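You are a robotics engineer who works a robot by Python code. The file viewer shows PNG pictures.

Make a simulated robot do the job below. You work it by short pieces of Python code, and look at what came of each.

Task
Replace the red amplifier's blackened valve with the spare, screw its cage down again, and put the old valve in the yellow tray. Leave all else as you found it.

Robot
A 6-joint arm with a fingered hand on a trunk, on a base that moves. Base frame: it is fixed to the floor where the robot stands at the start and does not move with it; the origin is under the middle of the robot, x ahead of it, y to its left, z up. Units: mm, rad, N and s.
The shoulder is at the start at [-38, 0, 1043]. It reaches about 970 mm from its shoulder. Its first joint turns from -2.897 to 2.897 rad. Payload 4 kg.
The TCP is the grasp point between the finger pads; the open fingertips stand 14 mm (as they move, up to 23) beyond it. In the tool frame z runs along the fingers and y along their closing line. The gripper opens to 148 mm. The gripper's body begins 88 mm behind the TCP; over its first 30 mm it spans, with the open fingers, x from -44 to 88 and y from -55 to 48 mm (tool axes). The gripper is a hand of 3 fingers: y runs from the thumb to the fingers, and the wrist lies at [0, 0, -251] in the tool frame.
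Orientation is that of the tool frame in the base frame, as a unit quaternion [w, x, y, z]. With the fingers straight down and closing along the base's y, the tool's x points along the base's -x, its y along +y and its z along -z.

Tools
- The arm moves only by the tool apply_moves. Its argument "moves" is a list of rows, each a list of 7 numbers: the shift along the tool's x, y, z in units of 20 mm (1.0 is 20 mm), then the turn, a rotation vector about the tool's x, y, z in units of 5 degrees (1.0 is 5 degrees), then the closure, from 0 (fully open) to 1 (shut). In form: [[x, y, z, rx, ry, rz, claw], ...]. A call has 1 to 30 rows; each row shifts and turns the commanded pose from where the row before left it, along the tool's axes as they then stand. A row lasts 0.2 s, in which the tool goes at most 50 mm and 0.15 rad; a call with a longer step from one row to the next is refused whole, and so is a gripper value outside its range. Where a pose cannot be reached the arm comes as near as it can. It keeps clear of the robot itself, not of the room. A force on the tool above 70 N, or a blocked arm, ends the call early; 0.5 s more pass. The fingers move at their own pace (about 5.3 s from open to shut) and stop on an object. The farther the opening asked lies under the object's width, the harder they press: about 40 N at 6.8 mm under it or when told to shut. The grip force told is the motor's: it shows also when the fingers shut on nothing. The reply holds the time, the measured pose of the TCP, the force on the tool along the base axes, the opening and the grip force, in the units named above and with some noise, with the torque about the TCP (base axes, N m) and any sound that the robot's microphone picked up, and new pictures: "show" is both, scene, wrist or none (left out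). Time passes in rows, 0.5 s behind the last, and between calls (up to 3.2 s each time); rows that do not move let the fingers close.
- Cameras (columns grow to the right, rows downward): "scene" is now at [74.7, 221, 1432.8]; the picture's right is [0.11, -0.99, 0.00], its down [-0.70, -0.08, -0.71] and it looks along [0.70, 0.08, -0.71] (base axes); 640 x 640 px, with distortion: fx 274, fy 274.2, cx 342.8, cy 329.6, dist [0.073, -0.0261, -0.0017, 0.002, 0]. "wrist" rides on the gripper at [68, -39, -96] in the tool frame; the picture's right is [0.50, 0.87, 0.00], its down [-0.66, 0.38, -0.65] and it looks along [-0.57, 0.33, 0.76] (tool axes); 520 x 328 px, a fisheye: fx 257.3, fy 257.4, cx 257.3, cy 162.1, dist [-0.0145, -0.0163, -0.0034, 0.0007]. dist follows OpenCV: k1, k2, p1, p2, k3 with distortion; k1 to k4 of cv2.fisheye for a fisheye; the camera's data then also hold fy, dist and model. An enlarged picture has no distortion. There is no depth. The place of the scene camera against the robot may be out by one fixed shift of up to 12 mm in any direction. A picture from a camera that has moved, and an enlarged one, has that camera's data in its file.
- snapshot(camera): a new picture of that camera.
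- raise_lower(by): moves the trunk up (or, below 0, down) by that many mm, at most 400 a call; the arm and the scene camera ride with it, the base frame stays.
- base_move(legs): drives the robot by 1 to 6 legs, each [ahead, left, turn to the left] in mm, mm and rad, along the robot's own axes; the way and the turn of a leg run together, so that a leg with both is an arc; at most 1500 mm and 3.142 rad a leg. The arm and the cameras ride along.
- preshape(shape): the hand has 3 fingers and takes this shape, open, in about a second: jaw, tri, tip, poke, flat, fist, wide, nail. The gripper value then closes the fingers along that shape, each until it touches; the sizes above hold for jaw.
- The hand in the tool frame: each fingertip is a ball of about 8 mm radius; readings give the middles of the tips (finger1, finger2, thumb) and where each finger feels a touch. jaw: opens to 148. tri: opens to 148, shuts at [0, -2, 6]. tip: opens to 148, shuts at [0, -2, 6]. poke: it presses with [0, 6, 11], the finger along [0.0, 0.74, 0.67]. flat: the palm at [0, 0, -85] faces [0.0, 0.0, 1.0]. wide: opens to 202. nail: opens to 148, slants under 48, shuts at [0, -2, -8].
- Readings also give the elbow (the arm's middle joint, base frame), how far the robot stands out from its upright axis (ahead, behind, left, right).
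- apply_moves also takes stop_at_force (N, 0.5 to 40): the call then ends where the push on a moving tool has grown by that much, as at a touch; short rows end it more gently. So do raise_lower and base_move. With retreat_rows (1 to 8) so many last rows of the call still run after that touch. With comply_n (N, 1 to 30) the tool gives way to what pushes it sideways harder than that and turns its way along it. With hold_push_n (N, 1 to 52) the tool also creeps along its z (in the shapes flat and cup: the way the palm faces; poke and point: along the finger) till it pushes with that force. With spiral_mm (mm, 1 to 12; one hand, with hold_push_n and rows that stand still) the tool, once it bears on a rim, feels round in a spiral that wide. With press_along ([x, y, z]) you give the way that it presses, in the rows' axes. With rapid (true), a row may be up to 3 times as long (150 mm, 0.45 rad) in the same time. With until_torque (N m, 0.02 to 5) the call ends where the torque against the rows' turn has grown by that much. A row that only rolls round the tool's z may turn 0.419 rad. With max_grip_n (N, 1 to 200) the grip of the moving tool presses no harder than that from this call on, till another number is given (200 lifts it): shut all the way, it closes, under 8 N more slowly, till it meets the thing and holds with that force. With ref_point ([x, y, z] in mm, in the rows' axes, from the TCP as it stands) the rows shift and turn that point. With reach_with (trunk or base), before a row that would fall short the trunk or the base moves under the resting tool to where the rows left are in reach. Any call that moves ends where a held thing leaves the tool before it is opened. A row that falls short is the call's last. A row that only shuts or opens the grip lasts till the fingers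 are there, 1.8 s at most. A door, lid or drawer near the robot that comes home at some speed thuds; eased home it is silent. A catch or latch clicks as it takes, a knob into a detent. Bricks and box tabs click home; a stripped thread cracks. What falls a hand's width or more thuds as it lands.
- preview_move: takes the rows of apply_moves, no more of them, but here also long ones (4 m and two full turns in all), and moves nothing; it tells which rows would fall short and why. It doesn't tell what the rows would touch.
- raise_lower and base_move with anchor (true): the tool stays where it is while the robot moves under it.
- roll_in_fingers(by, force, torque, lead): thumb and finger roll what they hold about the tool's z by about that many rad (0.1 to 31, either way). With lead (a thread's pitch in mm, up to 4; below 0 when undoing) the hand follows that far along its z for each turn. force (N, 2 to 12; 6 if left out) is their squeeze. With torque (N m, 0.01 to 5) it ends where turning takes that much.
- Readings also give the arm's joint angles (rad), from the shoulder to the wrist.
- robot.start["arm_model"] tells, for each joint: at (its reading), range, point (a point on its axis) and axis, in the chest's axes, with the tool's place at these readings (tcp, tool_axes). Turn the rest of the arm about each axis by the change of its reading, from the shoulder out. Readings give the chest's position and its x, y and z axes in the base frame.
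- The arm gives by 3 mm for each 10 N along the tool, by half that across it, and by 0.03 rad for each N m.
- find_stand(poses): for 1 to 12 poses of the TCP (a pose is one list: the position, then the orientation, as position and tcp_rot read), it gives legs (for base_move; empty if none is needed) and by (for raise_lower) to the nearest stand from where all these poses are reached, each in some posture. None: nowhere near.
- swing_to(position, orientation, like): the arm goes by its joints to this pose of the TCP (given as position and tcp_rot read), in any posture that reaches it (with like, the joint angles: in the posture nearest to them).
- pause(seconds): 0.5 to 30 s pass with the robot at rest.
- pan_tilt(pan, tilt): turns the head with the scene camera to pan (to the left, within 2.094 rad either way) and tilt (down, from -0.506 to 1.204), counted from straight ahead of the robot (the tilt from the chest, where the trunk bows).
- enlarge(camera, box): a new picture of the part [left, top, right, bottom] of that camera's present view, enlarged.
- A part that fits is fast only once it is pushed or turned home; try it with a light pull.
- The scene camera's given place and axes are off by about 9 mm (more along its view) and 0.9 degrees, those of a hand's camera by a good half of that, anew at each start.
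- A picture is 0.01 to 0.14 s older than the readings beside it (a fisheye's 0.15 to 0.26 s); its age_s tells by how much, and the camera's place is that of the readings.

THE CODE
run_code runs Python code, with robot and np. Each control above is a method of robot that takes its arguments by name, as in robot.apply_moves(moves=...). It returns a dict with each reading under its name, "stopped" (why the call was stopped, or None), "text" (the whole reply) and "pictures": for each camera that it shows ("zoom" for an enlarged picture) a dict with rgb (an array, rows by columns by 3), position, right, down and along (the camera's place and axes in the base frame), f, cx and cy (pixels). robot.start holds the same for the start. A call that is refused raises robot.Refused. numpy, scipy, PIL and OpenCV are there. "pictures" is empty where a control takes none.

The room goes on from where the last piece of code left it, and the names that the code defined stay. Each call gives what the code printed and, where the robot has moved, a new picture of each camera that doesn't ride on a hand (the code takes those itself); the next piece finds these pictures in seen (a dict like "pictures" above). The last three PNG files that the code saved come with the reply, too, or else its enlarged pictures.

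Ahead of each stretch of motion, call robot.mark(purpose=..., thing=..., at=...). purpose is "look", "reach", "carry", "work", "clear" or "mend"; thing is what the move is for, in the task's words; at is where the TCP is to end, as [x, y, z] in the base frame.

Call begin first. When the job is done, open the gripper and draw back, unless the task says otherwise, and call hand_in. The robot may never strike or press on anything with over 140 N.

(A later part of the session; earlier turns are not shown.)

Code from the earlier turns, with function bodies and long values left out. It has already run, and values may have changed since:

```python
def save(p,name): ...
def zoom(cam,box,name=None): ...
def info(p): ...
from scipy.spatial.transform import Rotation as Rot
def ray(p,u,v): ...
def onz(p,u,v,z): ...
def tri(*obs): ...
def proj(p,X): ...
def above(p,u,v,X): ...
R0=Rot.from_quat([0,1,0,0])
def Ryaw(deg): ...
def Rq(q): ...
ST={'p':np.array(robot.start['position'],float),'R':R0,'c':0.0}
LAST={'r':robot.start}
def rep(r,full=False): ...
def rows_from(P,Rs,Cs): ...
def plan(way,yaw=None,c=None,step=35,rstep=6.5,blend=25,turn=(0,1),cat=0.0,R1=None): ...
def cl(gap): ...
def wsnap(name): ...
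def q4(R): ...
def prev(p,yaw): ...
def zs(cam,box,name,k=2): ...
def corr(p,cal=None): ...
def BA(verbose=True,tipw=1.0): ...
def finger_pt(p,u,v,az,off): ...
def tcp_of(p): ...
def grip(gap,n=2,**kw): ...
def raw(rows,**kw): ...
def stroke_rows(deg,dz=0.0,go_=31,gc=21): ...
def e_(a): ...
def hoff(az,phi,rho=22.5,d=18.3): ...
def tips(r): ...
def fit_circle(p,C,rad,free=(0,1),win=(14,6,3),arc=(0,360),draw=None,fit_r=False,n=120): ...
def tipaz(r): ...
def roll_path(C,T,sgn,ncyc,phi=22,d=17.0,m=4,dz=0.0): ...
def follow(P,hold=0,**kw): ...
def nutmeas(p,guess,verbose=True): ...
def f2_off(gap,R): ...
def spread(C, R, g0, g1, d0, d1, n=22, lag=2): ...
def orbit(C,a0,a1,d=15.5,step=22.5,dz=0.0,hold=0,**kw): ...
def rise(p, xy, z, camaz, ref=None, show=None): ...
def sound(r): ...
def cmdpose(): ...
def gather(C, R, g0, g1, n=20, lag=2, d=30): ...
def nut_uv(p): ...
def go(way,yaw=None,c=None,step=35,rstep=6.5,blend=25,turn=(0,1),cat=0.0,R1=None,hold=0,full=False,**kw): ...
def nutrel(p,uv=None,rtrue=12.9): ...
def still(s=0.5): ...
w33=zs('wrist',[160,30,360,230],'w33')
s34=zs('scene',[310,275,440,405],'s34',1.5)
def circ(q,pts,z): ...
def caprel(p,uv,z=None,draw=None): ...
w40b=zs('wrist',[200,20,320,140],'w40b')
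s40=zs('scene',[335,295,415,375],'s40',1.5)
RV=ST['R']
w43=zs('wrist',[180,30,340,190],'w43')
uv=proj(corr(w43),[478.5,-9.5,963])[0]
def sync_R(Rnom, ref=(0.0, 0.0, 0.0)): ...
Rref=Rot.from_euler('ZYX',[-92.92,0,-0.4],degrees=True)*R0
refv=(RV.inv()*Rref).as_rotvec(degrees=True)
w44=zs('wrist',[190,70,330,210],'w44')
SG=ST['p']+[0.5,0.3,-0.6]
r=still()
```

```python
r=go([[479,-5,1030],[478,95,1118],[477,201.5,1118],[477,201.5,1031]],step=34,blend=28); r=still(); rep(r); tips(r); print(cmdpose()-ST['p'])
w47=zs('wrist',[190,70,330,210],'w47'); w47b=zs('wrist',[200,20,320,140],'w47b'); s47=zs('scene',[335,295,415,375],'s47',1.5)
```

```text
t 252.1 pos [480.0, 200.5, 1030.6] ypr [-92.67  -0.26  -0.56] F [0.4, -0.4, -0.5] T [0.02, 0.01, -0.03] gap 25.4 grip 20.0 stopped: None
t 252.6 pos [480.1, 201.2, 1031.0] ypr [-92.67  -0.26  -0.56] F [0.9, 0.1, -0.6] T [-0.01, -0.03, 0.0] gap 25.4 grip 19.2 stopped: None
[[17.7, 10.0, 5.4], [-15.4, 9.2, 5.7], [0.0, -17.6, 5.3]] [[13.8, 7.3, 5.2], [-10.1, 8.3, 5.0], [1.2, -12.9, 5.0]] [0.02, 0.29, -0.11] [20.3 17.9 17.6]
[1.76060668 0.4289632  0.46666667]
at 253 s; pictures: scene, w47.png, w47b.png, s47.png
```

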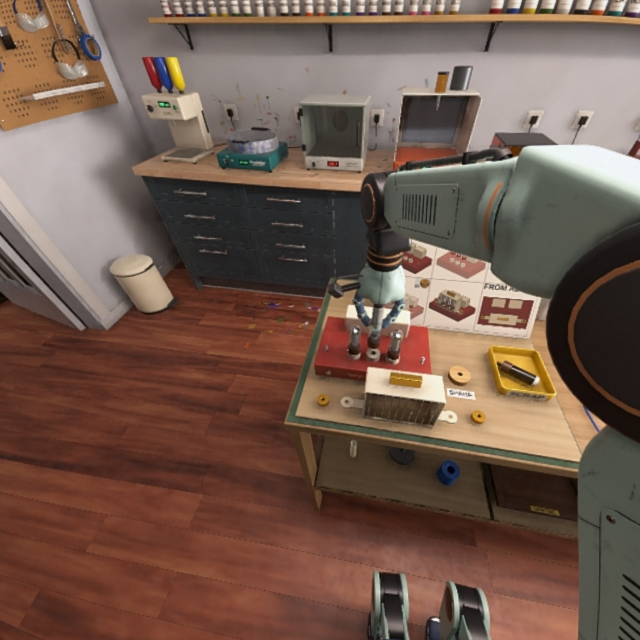

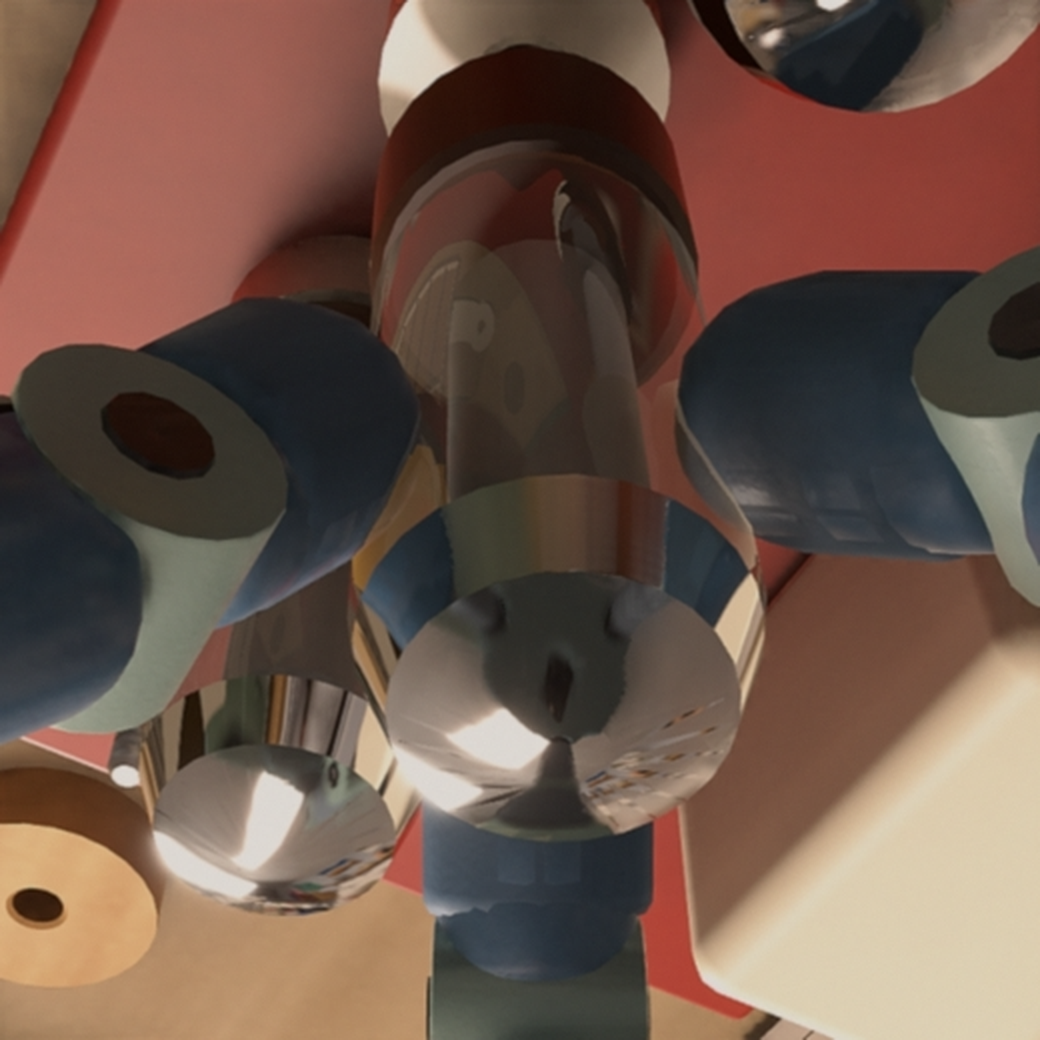

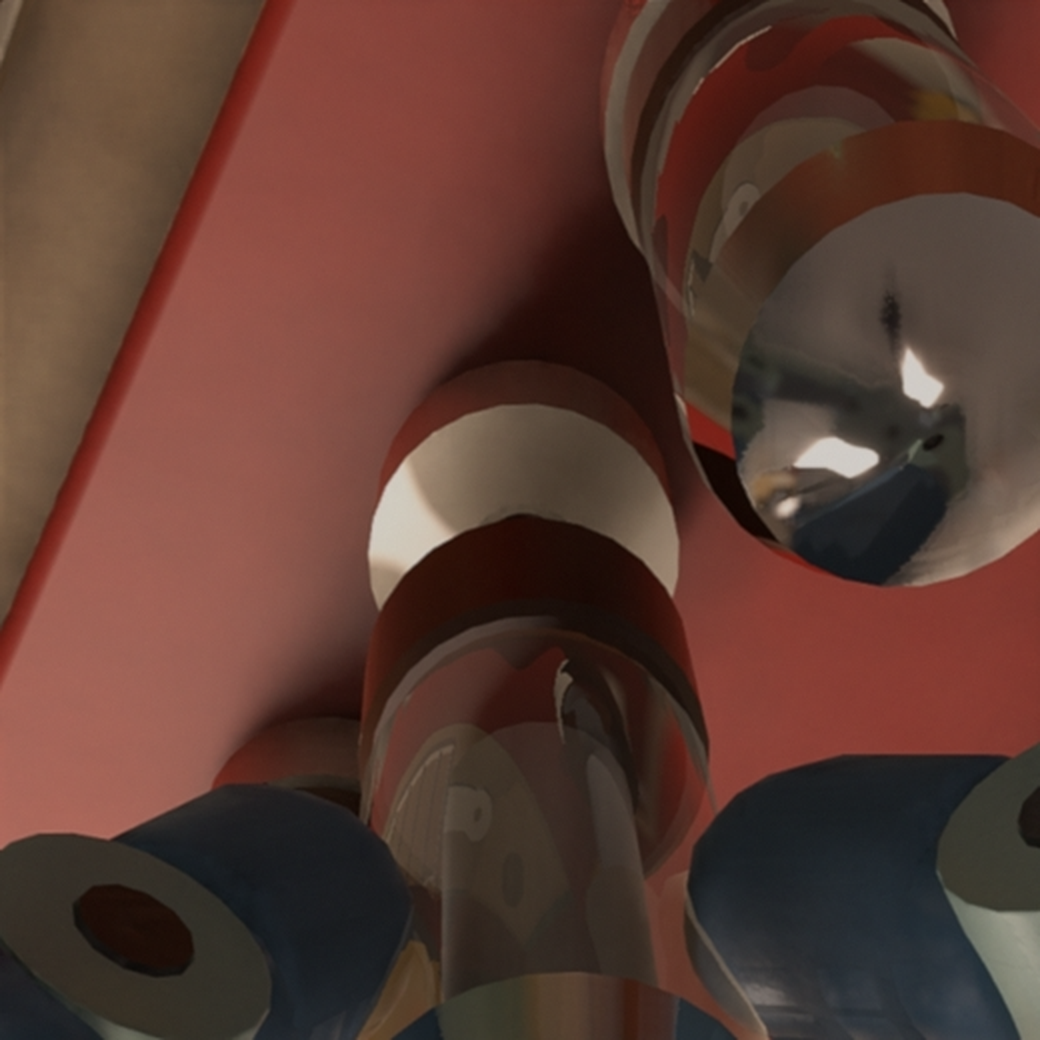

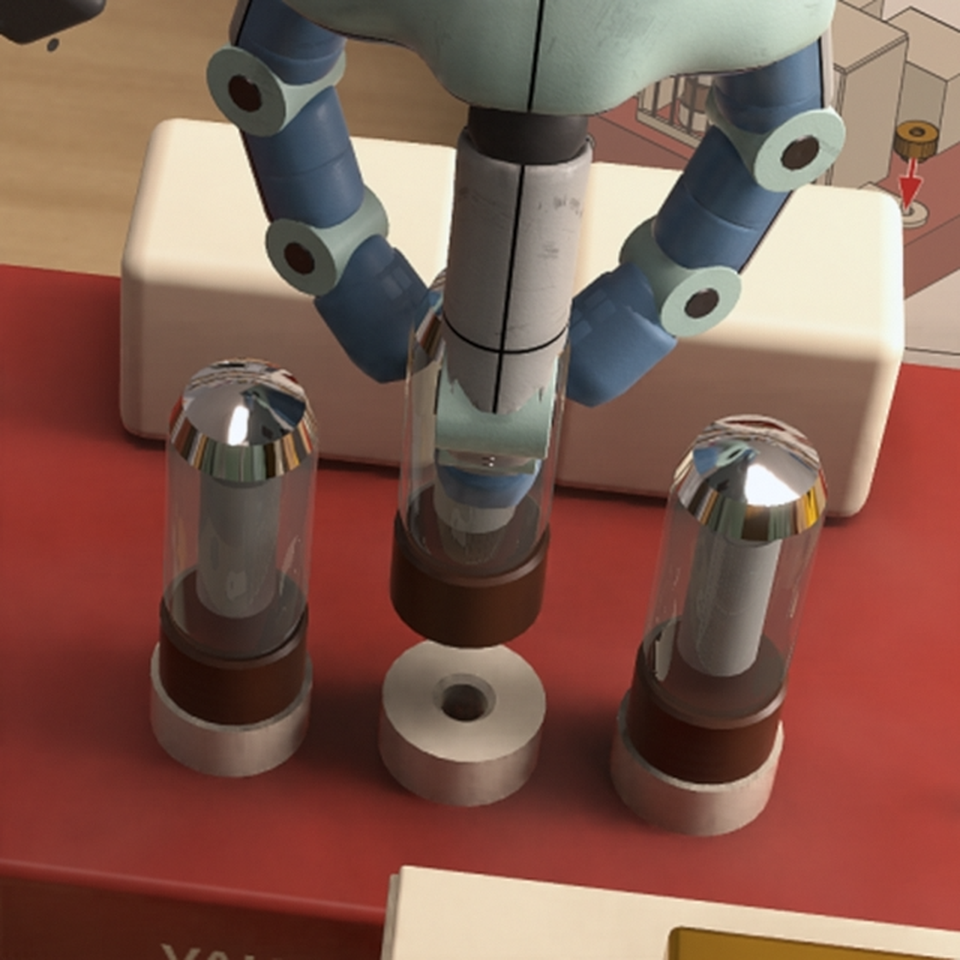

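```python
def base_off(s,w,zb):
    rays=[]
    for p,azc,arcs in ((s,177,(95,265)),(w,117,(40,195))):
        q=corr(p)
        guess=onz(q,463,696,938) if p is s else np.array([479.5,201,938])
        S,rs,ok=fit_circle(p,guess,16,win=(16,6,3),arc=arcs)
        best=None
        for dx in (-1,0,1):
          for dy in (-1,0,1):
            B,rb,ok2=fit_circle(p,np.r_[S[:2]+[dx,dy],zb],14.9,win=(8,4,3),arc=(azc-55,azc+55))
            if best is None or ok2>best[1]: best=(B,ok2)
        B,ok2=best; o=np.array(q['position'])-S; d=B-S-o; rays.append((o,d/np.linalg.norm(d))); print(S.round(2),round(ok,2),(B-S).round(2),round(ok2,2))
    A=sum(np.eye(3)-np.outer(d,d) for o,d in rays); b=sum((np.eye(3)-np.outer(d,d))@o for o,d in rays); X=np.linalg.solve(A,b)
    print('base - socket',X.round(2),[np.linalg.norm(np.cross(X-o,d)).round(2) for o,d in rays]); return X
X0=base_off(s40,w40b,966); X1=base_off(s47,w47b,968)
```

```text
[477.2 200.9 938. ] 0.99 [ 1.56  0.58 28.  ] 1.0
[477.72 200.88 938.  ] 0.87 [ 0.25 -0.61 28.  ] 0.79
base - socket [-0.38  0.55 30.39] [np.float64(0.2), np.float64(0.2)]
[477.23 200.86 938.  ] 1.0 [ 2.22  2.31 30.  ] 1.0
[478.71 200.93 938.  ] 0.93 [ 0.14  0.67 30.  ] 0.76
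base - socket [-0.75  2.32 33.56] [np.float64(0.23), np.float64(0.23)]
at 253 s; pictures: none, as the robot has not moved
```

```python
VI=ST['p']+[0.35,-1.7,0]
robot.mark(purpose='work',thing="press the spare valve home in its socket",at=[478,201,1000])
r=go([np.r_[VI[:2],1016]],step=8)
r=go([np.r_[VI[:2],999]],step=1.6,stop_at_force=5); r=still(); rep(r); tips(r)
w48=zs('wrist',[190,70,330,210],'w48'); s48=zs('scene',[335,295,415,375],'s48',1.5)
```

```text
t 253.8 pos [478.7, 199.9, 1016.7] ypr [-92.67  -0.26  -0.56] F [-0.6, 0.2, -0.4] T [0.02, -0.02, -0.02] gap 25.4 grip 20.3 stopped: None
t 256.3 pos [479.0, 199.3, 1004.9] ypr [-92.59  -0.26  -0.56] F [1.4, -0.7, -2.5] T [0.0, -0.04, 0.0] gap 25.6 grip 20.2 stopped: stopped in row 10: the force on the tool changed by as much as was asked; the commanded pose now lies on the row's line, as far along as the tool got
now at [ 476.   198.9 1006.7] read [ 476.   198.9 1006.7]
t 256.8 pos [479.1, 199.3, 1005.0] ypr [-92.59  -0.26  -0.56] F [0.4, 0.1, -3.3] T [0.0, -0.02, 0.0] gap 25.6 grip 20.3 stopped: None
[[17.4, 10.5, 5.5], [-15.6, 9.0, 5.0], [0.0, -17.6, 5.3]] [[12.3, 7.5, 4.5], [-10.8, 7.8, 4.6], [0.5, -12.8, 5.3]] [0.81, -0.6, -2.79] [20.3 18.  17.6]
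at 257 s; pictures: scene, w48.png, s48.png
```

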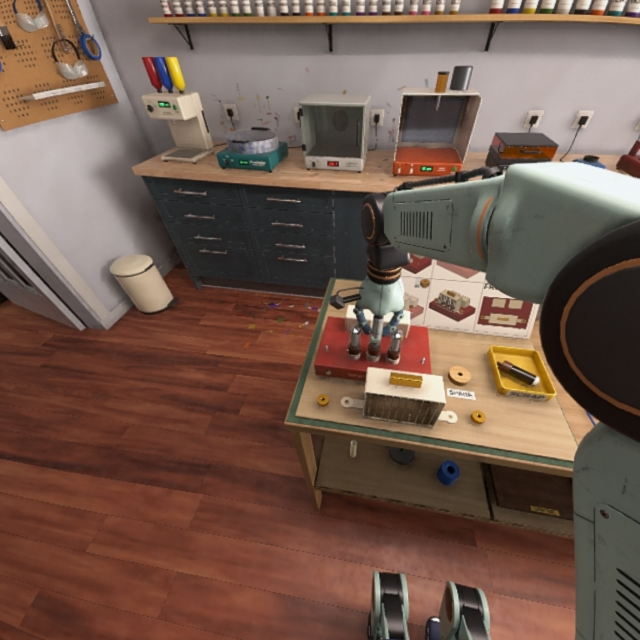

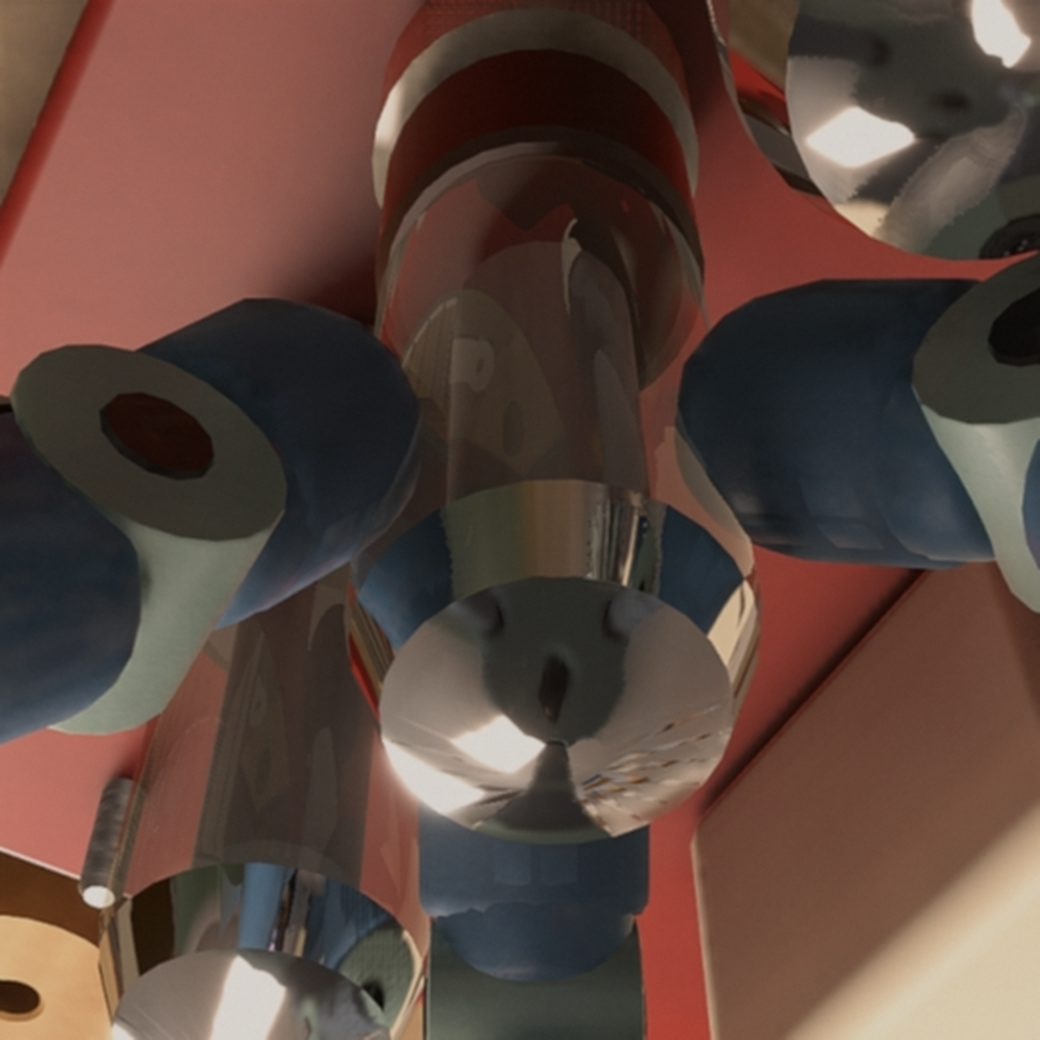

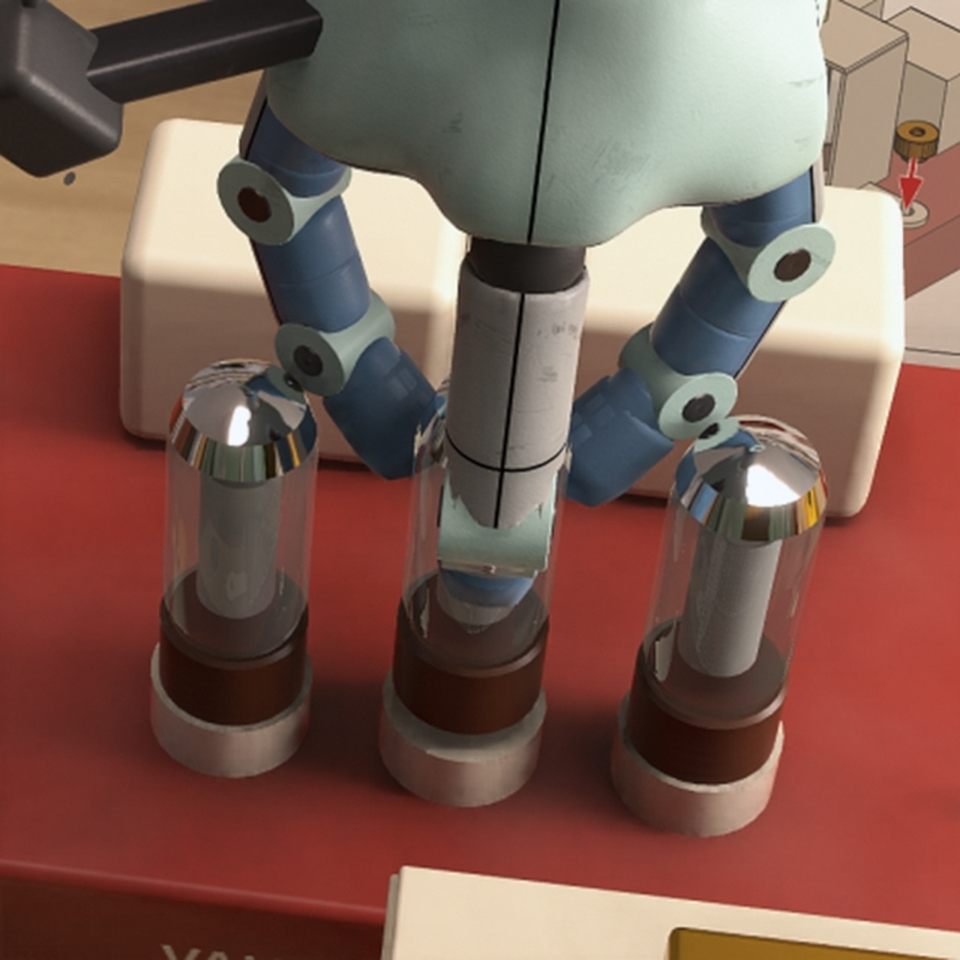

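```python
z0=ST['p'].copy()
r=go([z0+[0.1,0,-14]],step=1.5,stop_at_force=26,full=True); r=still(); rep(r); tips(r)
w49=zs('wrist',[190,70,330,210],'w49'); s49=zs('scene',[335,295,415,375],'s49',1.5)
```

```text
clock: 259.5
position: [479.1, 198.1, 997.7]
tcp_rot: [0.0, 0.723, 0.69, -0.003]
contact_force: [1.0, -1.9, 12.5]
ft_torque: [-0.03, -0.02, 0.01]
finger_gap: 26.0
grip_force: 20.1
shape: jaw
fingertips: [[16.2, 10.4, 4.0], [-15.6, 9.0, 5.0], [0.0, -17.6, 5.3]]
touch: [[12.4, 7.9, 3.9], [-10.9, 6.6, 5.2], [1.4, -13.4, 4.5]]
joint angles: [-0.401, 0.365, 0.0, 1.433, -0.077, 1.183, 0.469]
elbow: [174.7, 65.8, 1346.0]
joints allow a turn about the tool's z of: [2.443, -3.491]
trunk travel left (down, up): [-194.0, 122.0]
robot x, y, heading: [-0.8, -2.7, -0.001]
stands out: [533.0, 310.0, 331.0, 260.0]
chest position: [-67.7, -1.3, 1048.6]
chest axes: [[0.9836, 0.0, -0.1802], [0.0001, 1.0, 0.0005], [0.1802, -0.0005, 0.9836]]
head pan, tilt: [0.112, 0.787]
heard: snap
SOUND ['heard: snap']
t 260.1 pos [479.1, 198.1, 997.7] ypr [-92.68  -0.25  -0.24] F [0.6, -2.0, 12.8] T [-0.01, -0.05, -0.02] gap 26.0 grip 20.2 stopped: None
[[16.2, 10.4, 4.0], [-15.6, 9.0, 5.0], [0.0, -17.6, 5.3]] [[13.0, 8.5, 3.8], [-11.1, 7.7, 5.1], [1.2, -12.9, 5.3]] [0.22, -1.98, 12.68] [19.3 18.  17.6]
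at 260 s; pictures: scene, w49.png, s49.png
```

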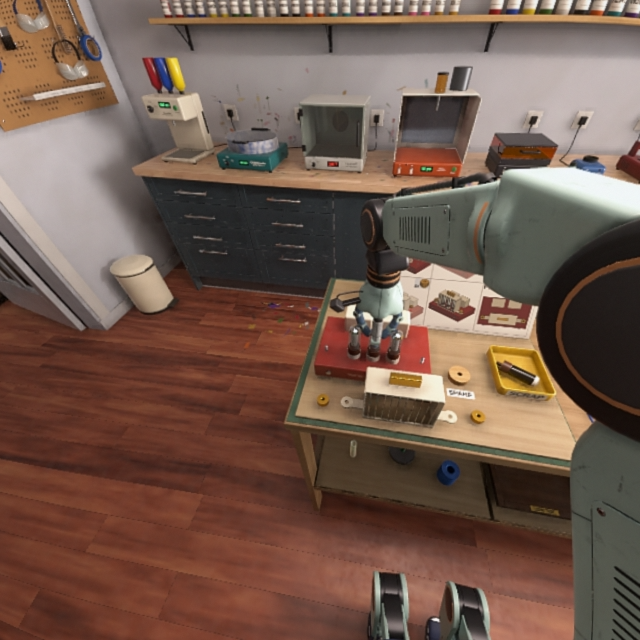

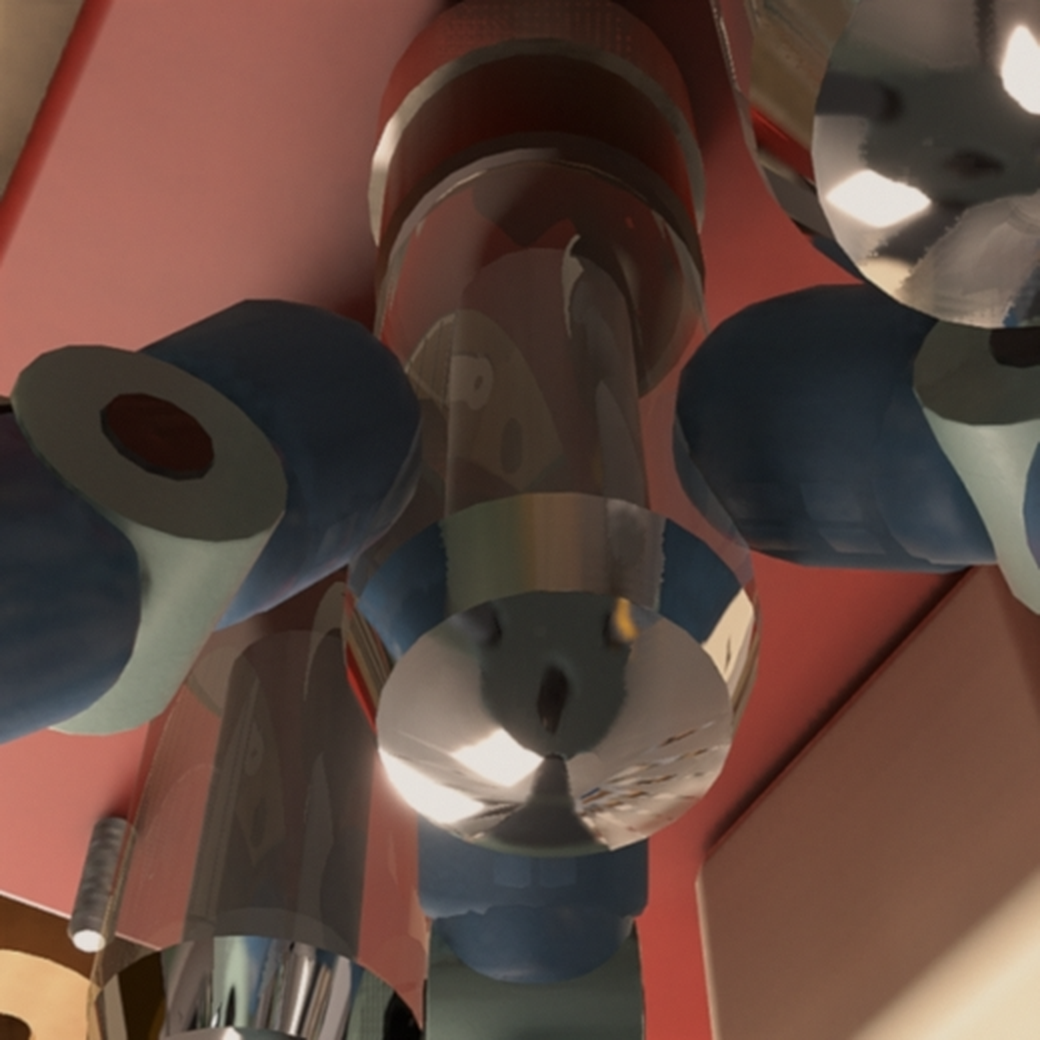

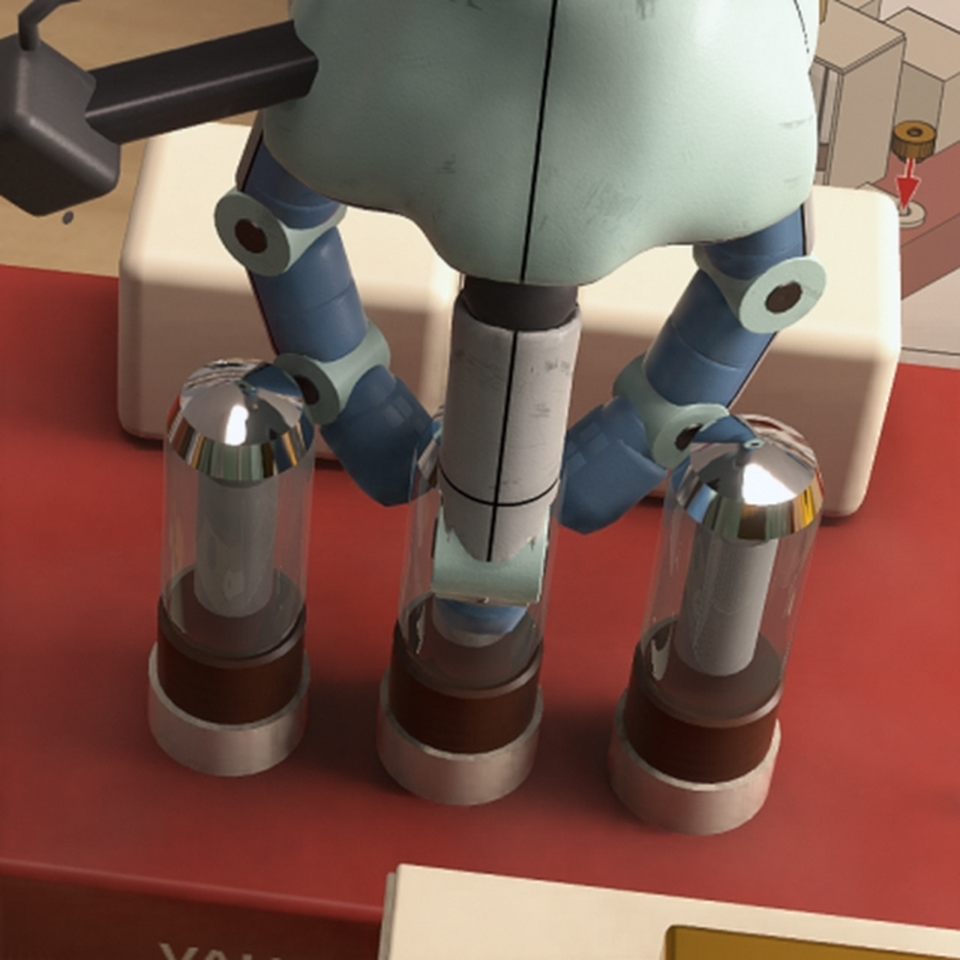

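```python
r=go([ST['p']+[0,-0.3,8]],step=2,hold=3); tips(r)
s50=zs('scene',[335,295,415,375],'s50',1.5)
```

```text
t 262.4 pos [479.1, 199.6, 999.2] ypr [-92.59  -0.26  -0.56] F [0.8, 0.4, -2.5] T [0.0, -0.04, 0.02] gap 25.8 grip 20.2 stopped: None
[[17.5, 10.1, 5.0], [-15.6, 9.0, 5.0], [0.0, -17.6, 5.3]] [[12.6, 7.9, 5.2], [-11.9, 6.5, 4.7], [1.4, -12.4, 4.8]] [0.27, 0.09, -2.38] [20.2 18.  17.6]
at 262 s; pictures: scene, s50.png
```

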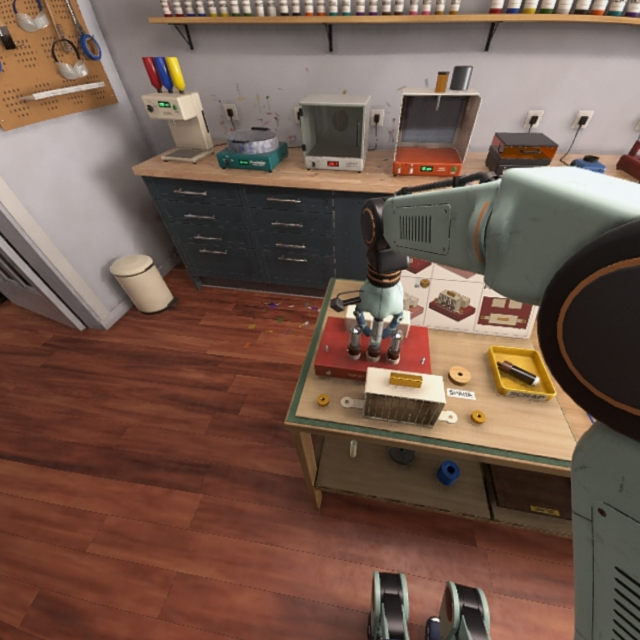

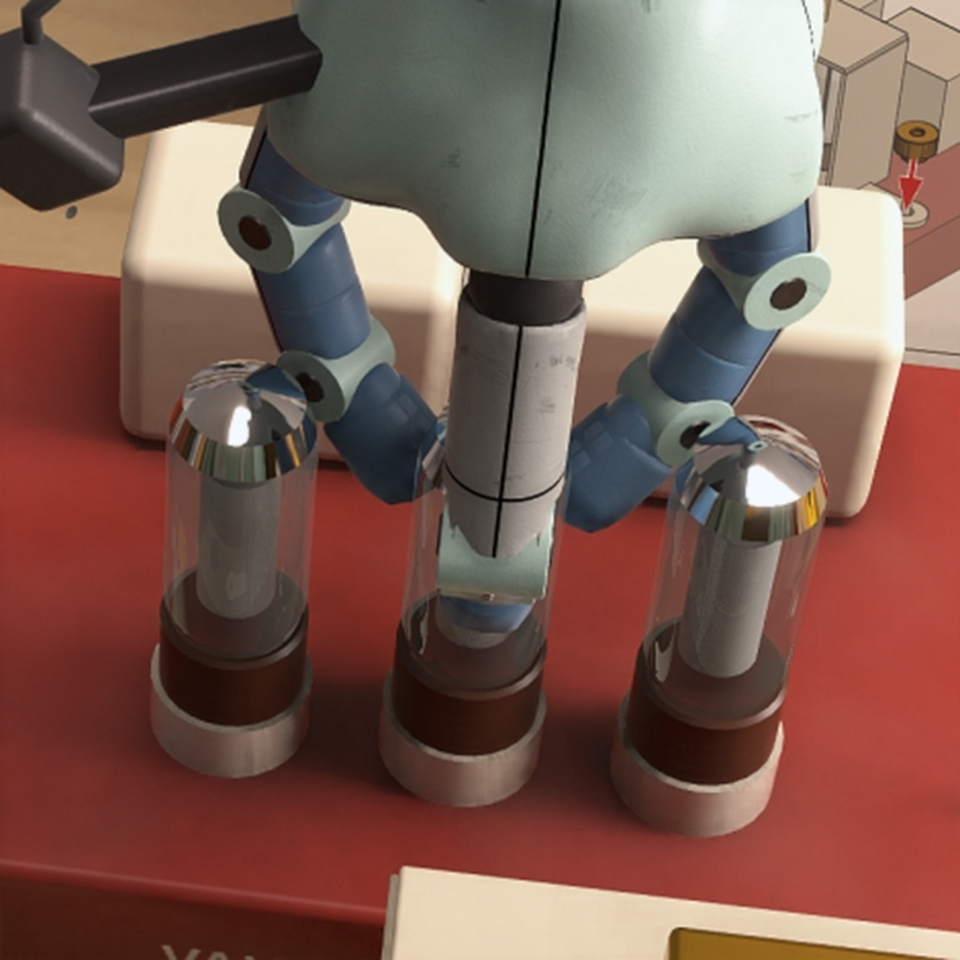

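```python
r=go([ST['p']+[0,0,1.3]],step=2,hold=2); print(r.get('mean force'))
robot.mark(purpose='clear',thing="spare valve",at=[478,201,1055])
r=grip(40,3); rep(r); tips(r); sound(r)
assert not r.get('touch')
robot.mark(purpose='reach',thing="cage's handle",at=[378,137,994])
r=go([np.r_[ST['p'][:2],1062],[376,136.5,1062],[376,136.5,1030]],None,cl(46),step=32,blend=25,cat=0.35); r=still(); rep(r); tips(r); print(cmdpose()-ST['p'])
w51=zs('wrist',[160,30,360,230],'w51'); s51=zs('scene',[300,290,480,470],'s51',1.5)
```

```text
t 263.6 pos [479.4, 199.5, 999.5] ypr [-92.59  -0.26  -0.56] F [0.3, -0.5, -5.2] T [-0.07, -0.05, 0.01] gap 25.3 grip 19.7 stopped: None
[0.15, -0.28, -5.46]
t 265.5 pos [479.4, 199.6, 999.5] ypr [-92.59  -0.18  -0.64] F [0.4, -0.1, 0.3] T [-0.02, 0.02, 0.0] gap 39.2 grip 0.0 stopped: None
[[24.5, 14.2, 6.1], [-23.9, 14.0, 6.1], [-0.2, -28.8, 5.9]] None [0.1, -0.04, -0.18] [28.3 27.7 28.8]
t 267.4 pos [379.6, 136.9, 1032.4] ypr [-92.59  -0.18  -0.64] F [0.4, 0.0, 0.0] T [0.01, 0.0, -0.01] gap 44.2 grip 0.1 stopped: None
t 267.9 pos [379.5, 137.0, 1032.2] ypr [-92.59  -0.18  -0.64] F [0.1, 0.3, 0.5] T [0.0, -0.03, 0.05] gap 44.2 grip 0.1 stopped: None
[[26.4, 15.4, 6.3], [-26.8, 14.6, 5.8], [-0.3, -30.9, 6.4]] None [-0.26, -0.26, -0.37] [30.6 30.5 30.9]
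[3.64513392 0.38397944 0.83333333]
at 268 s; pictures: scene, w51.png, s51.png
```

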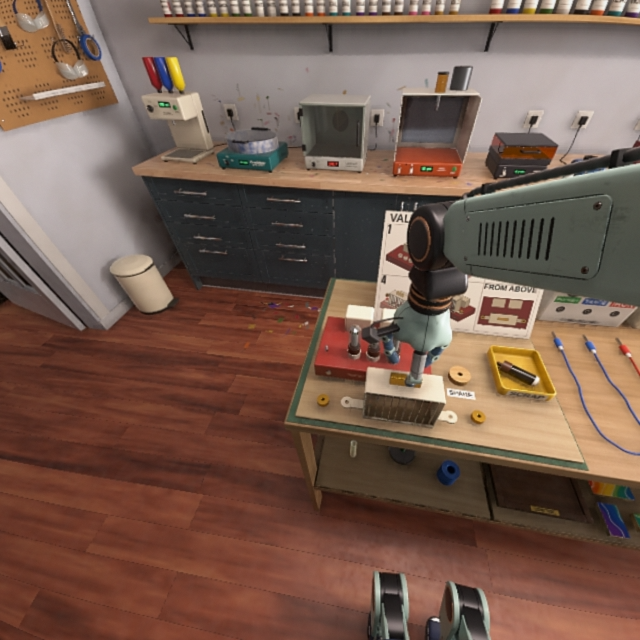

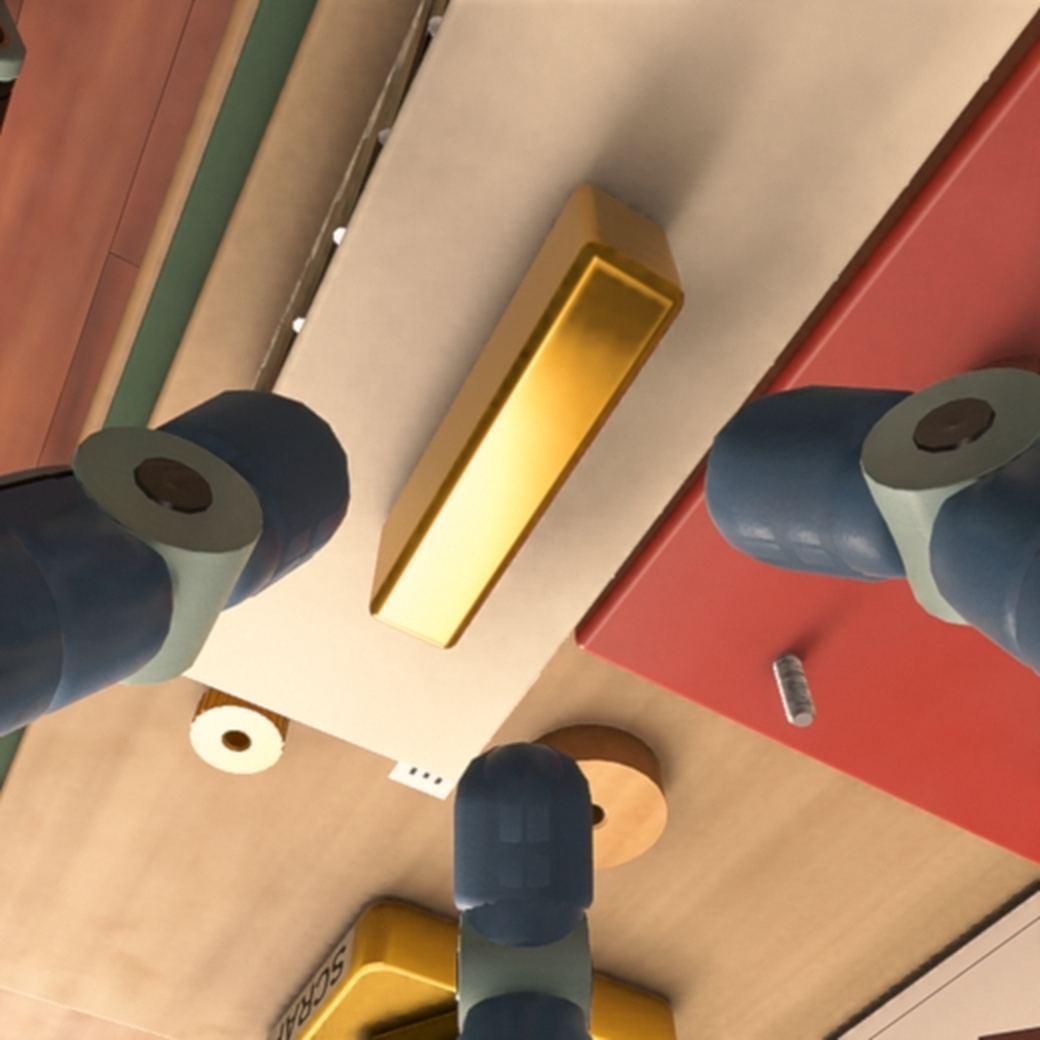

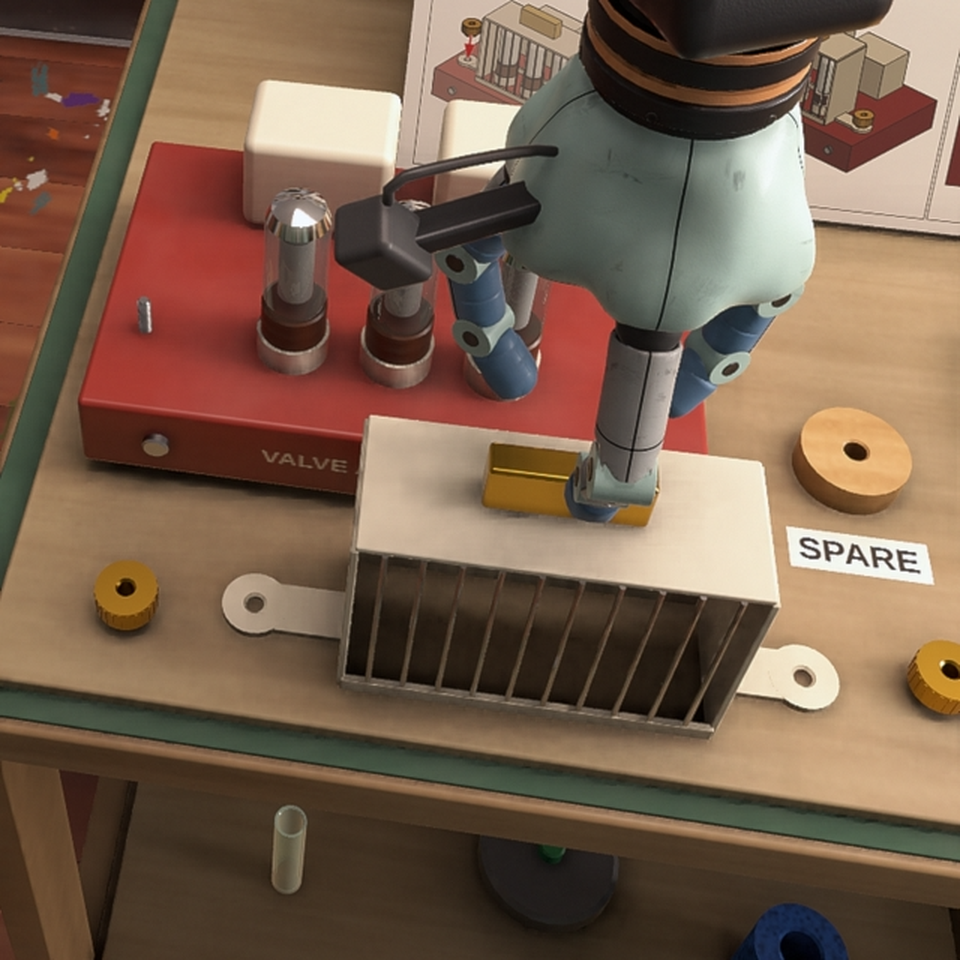

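```python
def handle(p,uvs):
    t,R=tcp_of(p); q=corr(p); o=np.array(q['position'])
    A=np.array([onz(q,u,v,t[2]-20) for u,v in uvs]); ax=(A[0]+A[1]-A[2]-A[3])/2; A=o+(A-o)*59.8/np.linalg.norm(ax)
    print('handle - tcp',(A.mean(0)-t).round(2),'az',np.degrees(np.arctan2(ax[1],ax[0])).round(2)); return A.mean(0)-t
d0=handle(w33,[(612,260),(705,314),(464,661),(386,623)])
d=handle(w51,[(592,241),(686,297),(450,651),(369,613)])
H2=ST['p']+(d-d0)+[3.3,0.2,-37.5]
r=go([H2],step=15,stop_at_force=8)
r=grip(0,4,max_grip_n=25); r=still(); rep(r); tips(r)
robot.mark(purpose='carry',thing="cage, back over the valves onto its studs",at=[481,200,1047])
r=go([H2+[0,0,25]],step=8); r=still(); rep(r); tips(r)
w52=zs('wrist',[160,30,360,230],'w52'); s52=zs('scene',[300,290,480,470],'s52',1.5)
```

```text
handle - tcp [  0.81   0.35 -34.55] az 87.0
handle - tcp [ -2.36   1.08 -34.01] az 87.85
t 269.8 pos [379.4, 137.2, 994.5] ypr [-92.59  -0.18  -0.64] F [-0.4, 0.4, -0.4] T [0.0, 0.0, -0.01] gap 44.2 grip 0.0 stopped: None
t 273.1 pos [379.4, 137.3, 994.1] ypr [-92.59  -0.18  -0.64] F [-0.2, 0.3, 0.5] T [0.02, 0.0, 0.03] gap 16.7 grip 25.2 stopped: None
[[6.7, 6.9, 1.2], [-4.1, 7.4, 2.2], [-0.2, -16.9, 5.0]] [None, [-2.2, 4.1, 4.0], [-0.6, -11.7, 5.4]] [-0.1, -0.28, -0.18] [ 9.6  8.5 16.9]
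t 274.6 pos [379.3, 137.5, 1018.8] ypr [-92.59  -0.18  -0.64] F [0.2, -0.3, -3.3] T [-0.05, -0.07, 0.02] gap 16.4 grip 25.4 stopped: None
t 275.1 pos [379.3, 137.5, 1018.6] ypr [-92.59  -0.18  -0.64] F [-0.2, -0.1, -2.1] T [0.0, -0.03, -0.03] gap 16.4 grip 24.9 stopped: None
[[3.2, 7.2, 0.5], [-6.8, 5.3, 5.4], [0.1, -18.3, 5.9]] [[1.0, 3.3, 1.8], [-6.1, 1.2, 5.4], [-1.3, -13.5, 5.6]] [-0.08, 0.1, -2.45] [ 7.9  8.6 18.3]
at 275 s; pictures: scene, w52.png, s52.png
```

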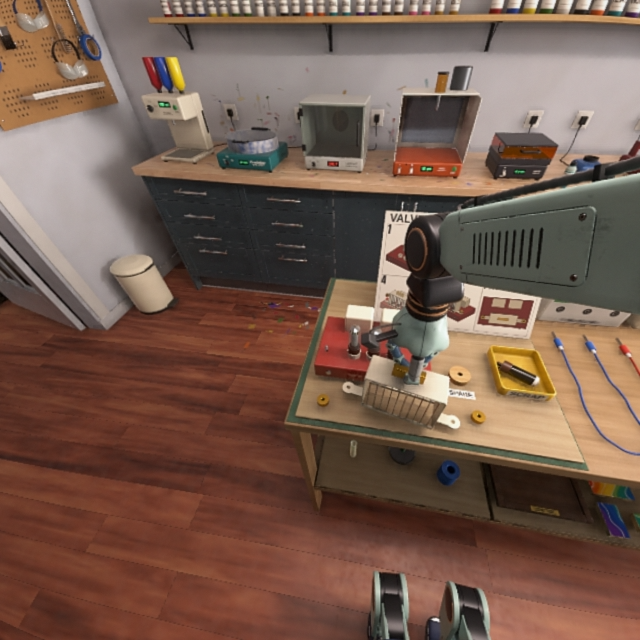

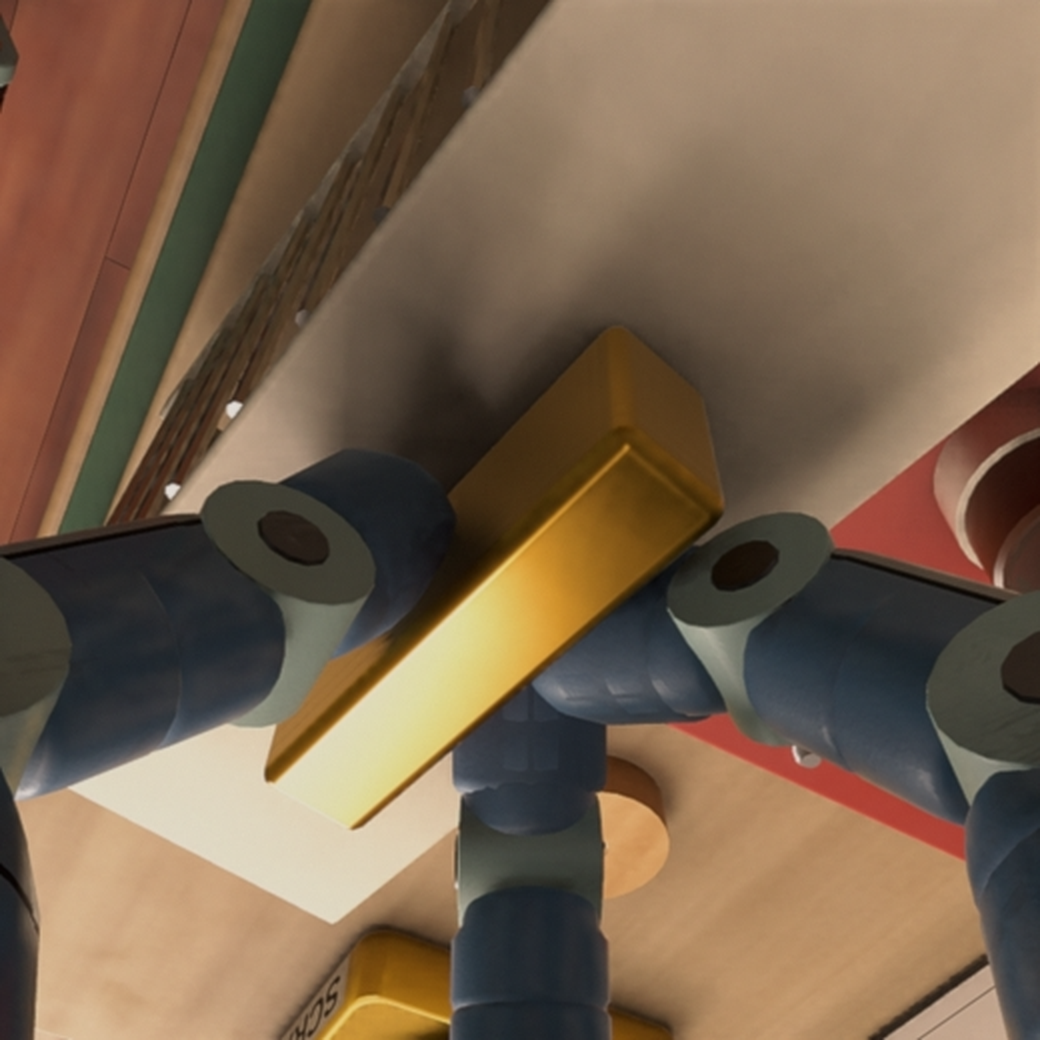

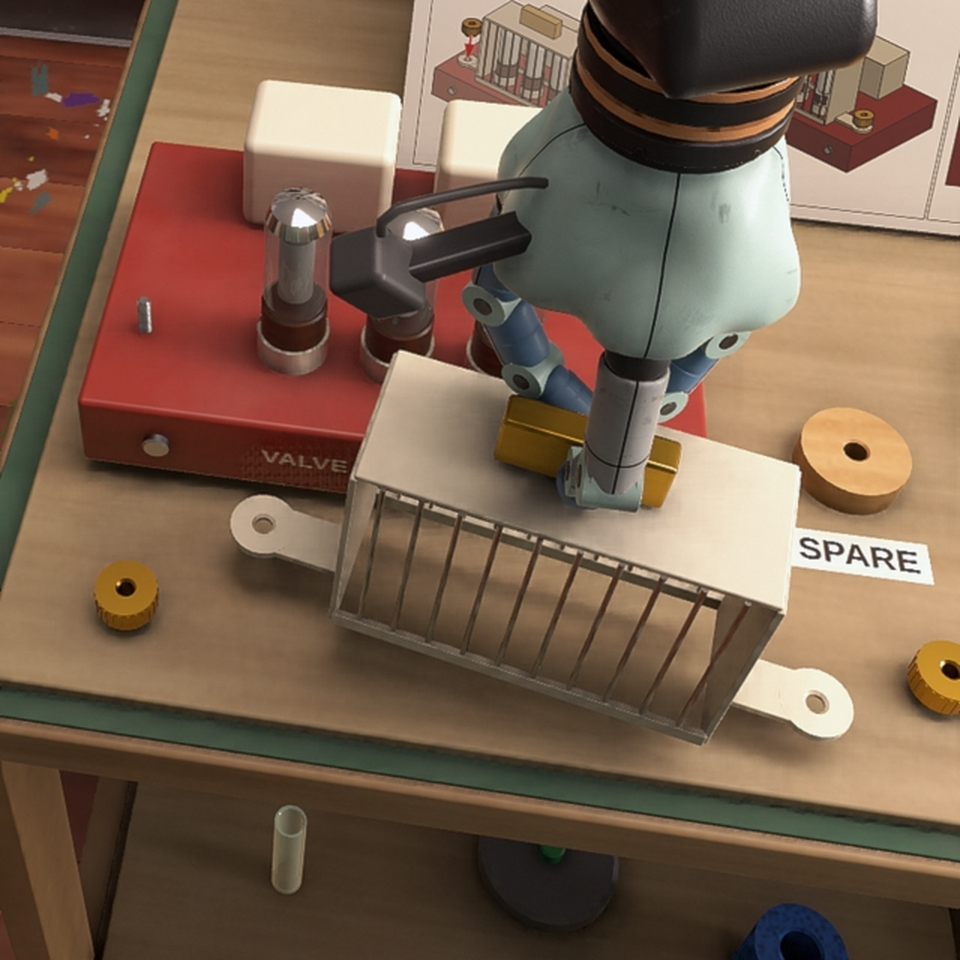

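```python
q=corr(s34)
A=np.array([onz(q,u,v,1027) for u,v in [(219,427),(750,487),(253,282),(750,333)]]); E=np.array([onz(q,u,v,928) for u,v in [(117,554),(825,641)]]); B=np.array([onz(q,u,v,924) for u,v in [(223,652),(697,710)]])
Cc=np.r_[E.mean(0)[:2],924]; azc=np.degrees(np.arctan2(*(E[0]-E[1])[1::-1])); Rc0=Rot.from_euler('z',azc-90,degrees=True)
print(Cc,azc); print(Rc0.inv().apply(np.vstack([A,E,B])-Cc).round(1))
r=still(2.0); rep(r); tips(r)
w53=zs('wrist',[160,30,360,230],'w53'); s53=zs('scene',[335,330,470,465],'s53',1.6)
```

```text
[477.34504634 201.9758521  924.        ] 87.65228536698822
[[ -30.6   74.5  103. ]
 [ -30.   -72.1  103. ]
 [  30.2   74.1  103. ]
 [  31.3  -73.2  103. ]
 [  -0.   113.8    4. ]
 [   0.  -113.8    4. ]
 [ -31.    73.7    0. ]
 [ -30.1  -74.5    0. ]]
t 277.1 pos [379.3, 137.5, 1018.6] ypr [-92.59  -0.18  -0.64] F [0.6, -0.1, -2.2] T [0.02, 0.0, 0.02] gap 16.6 grip 24.6 stopped: None
[[3.2, 7.2, 0.5], [-6.8, 5.3, 5.4], [0.1, -18.3, 5.9]] [[1.8, 3.0, 3.0], [-6.3, 0.8, 5.8], [-0.5, -14.0, 5.2]] [0.04, -0.01, -2.32] [ 7.9  8.6 18.3]
at 277 s; pictures: scene, w53.png, s53.png
```

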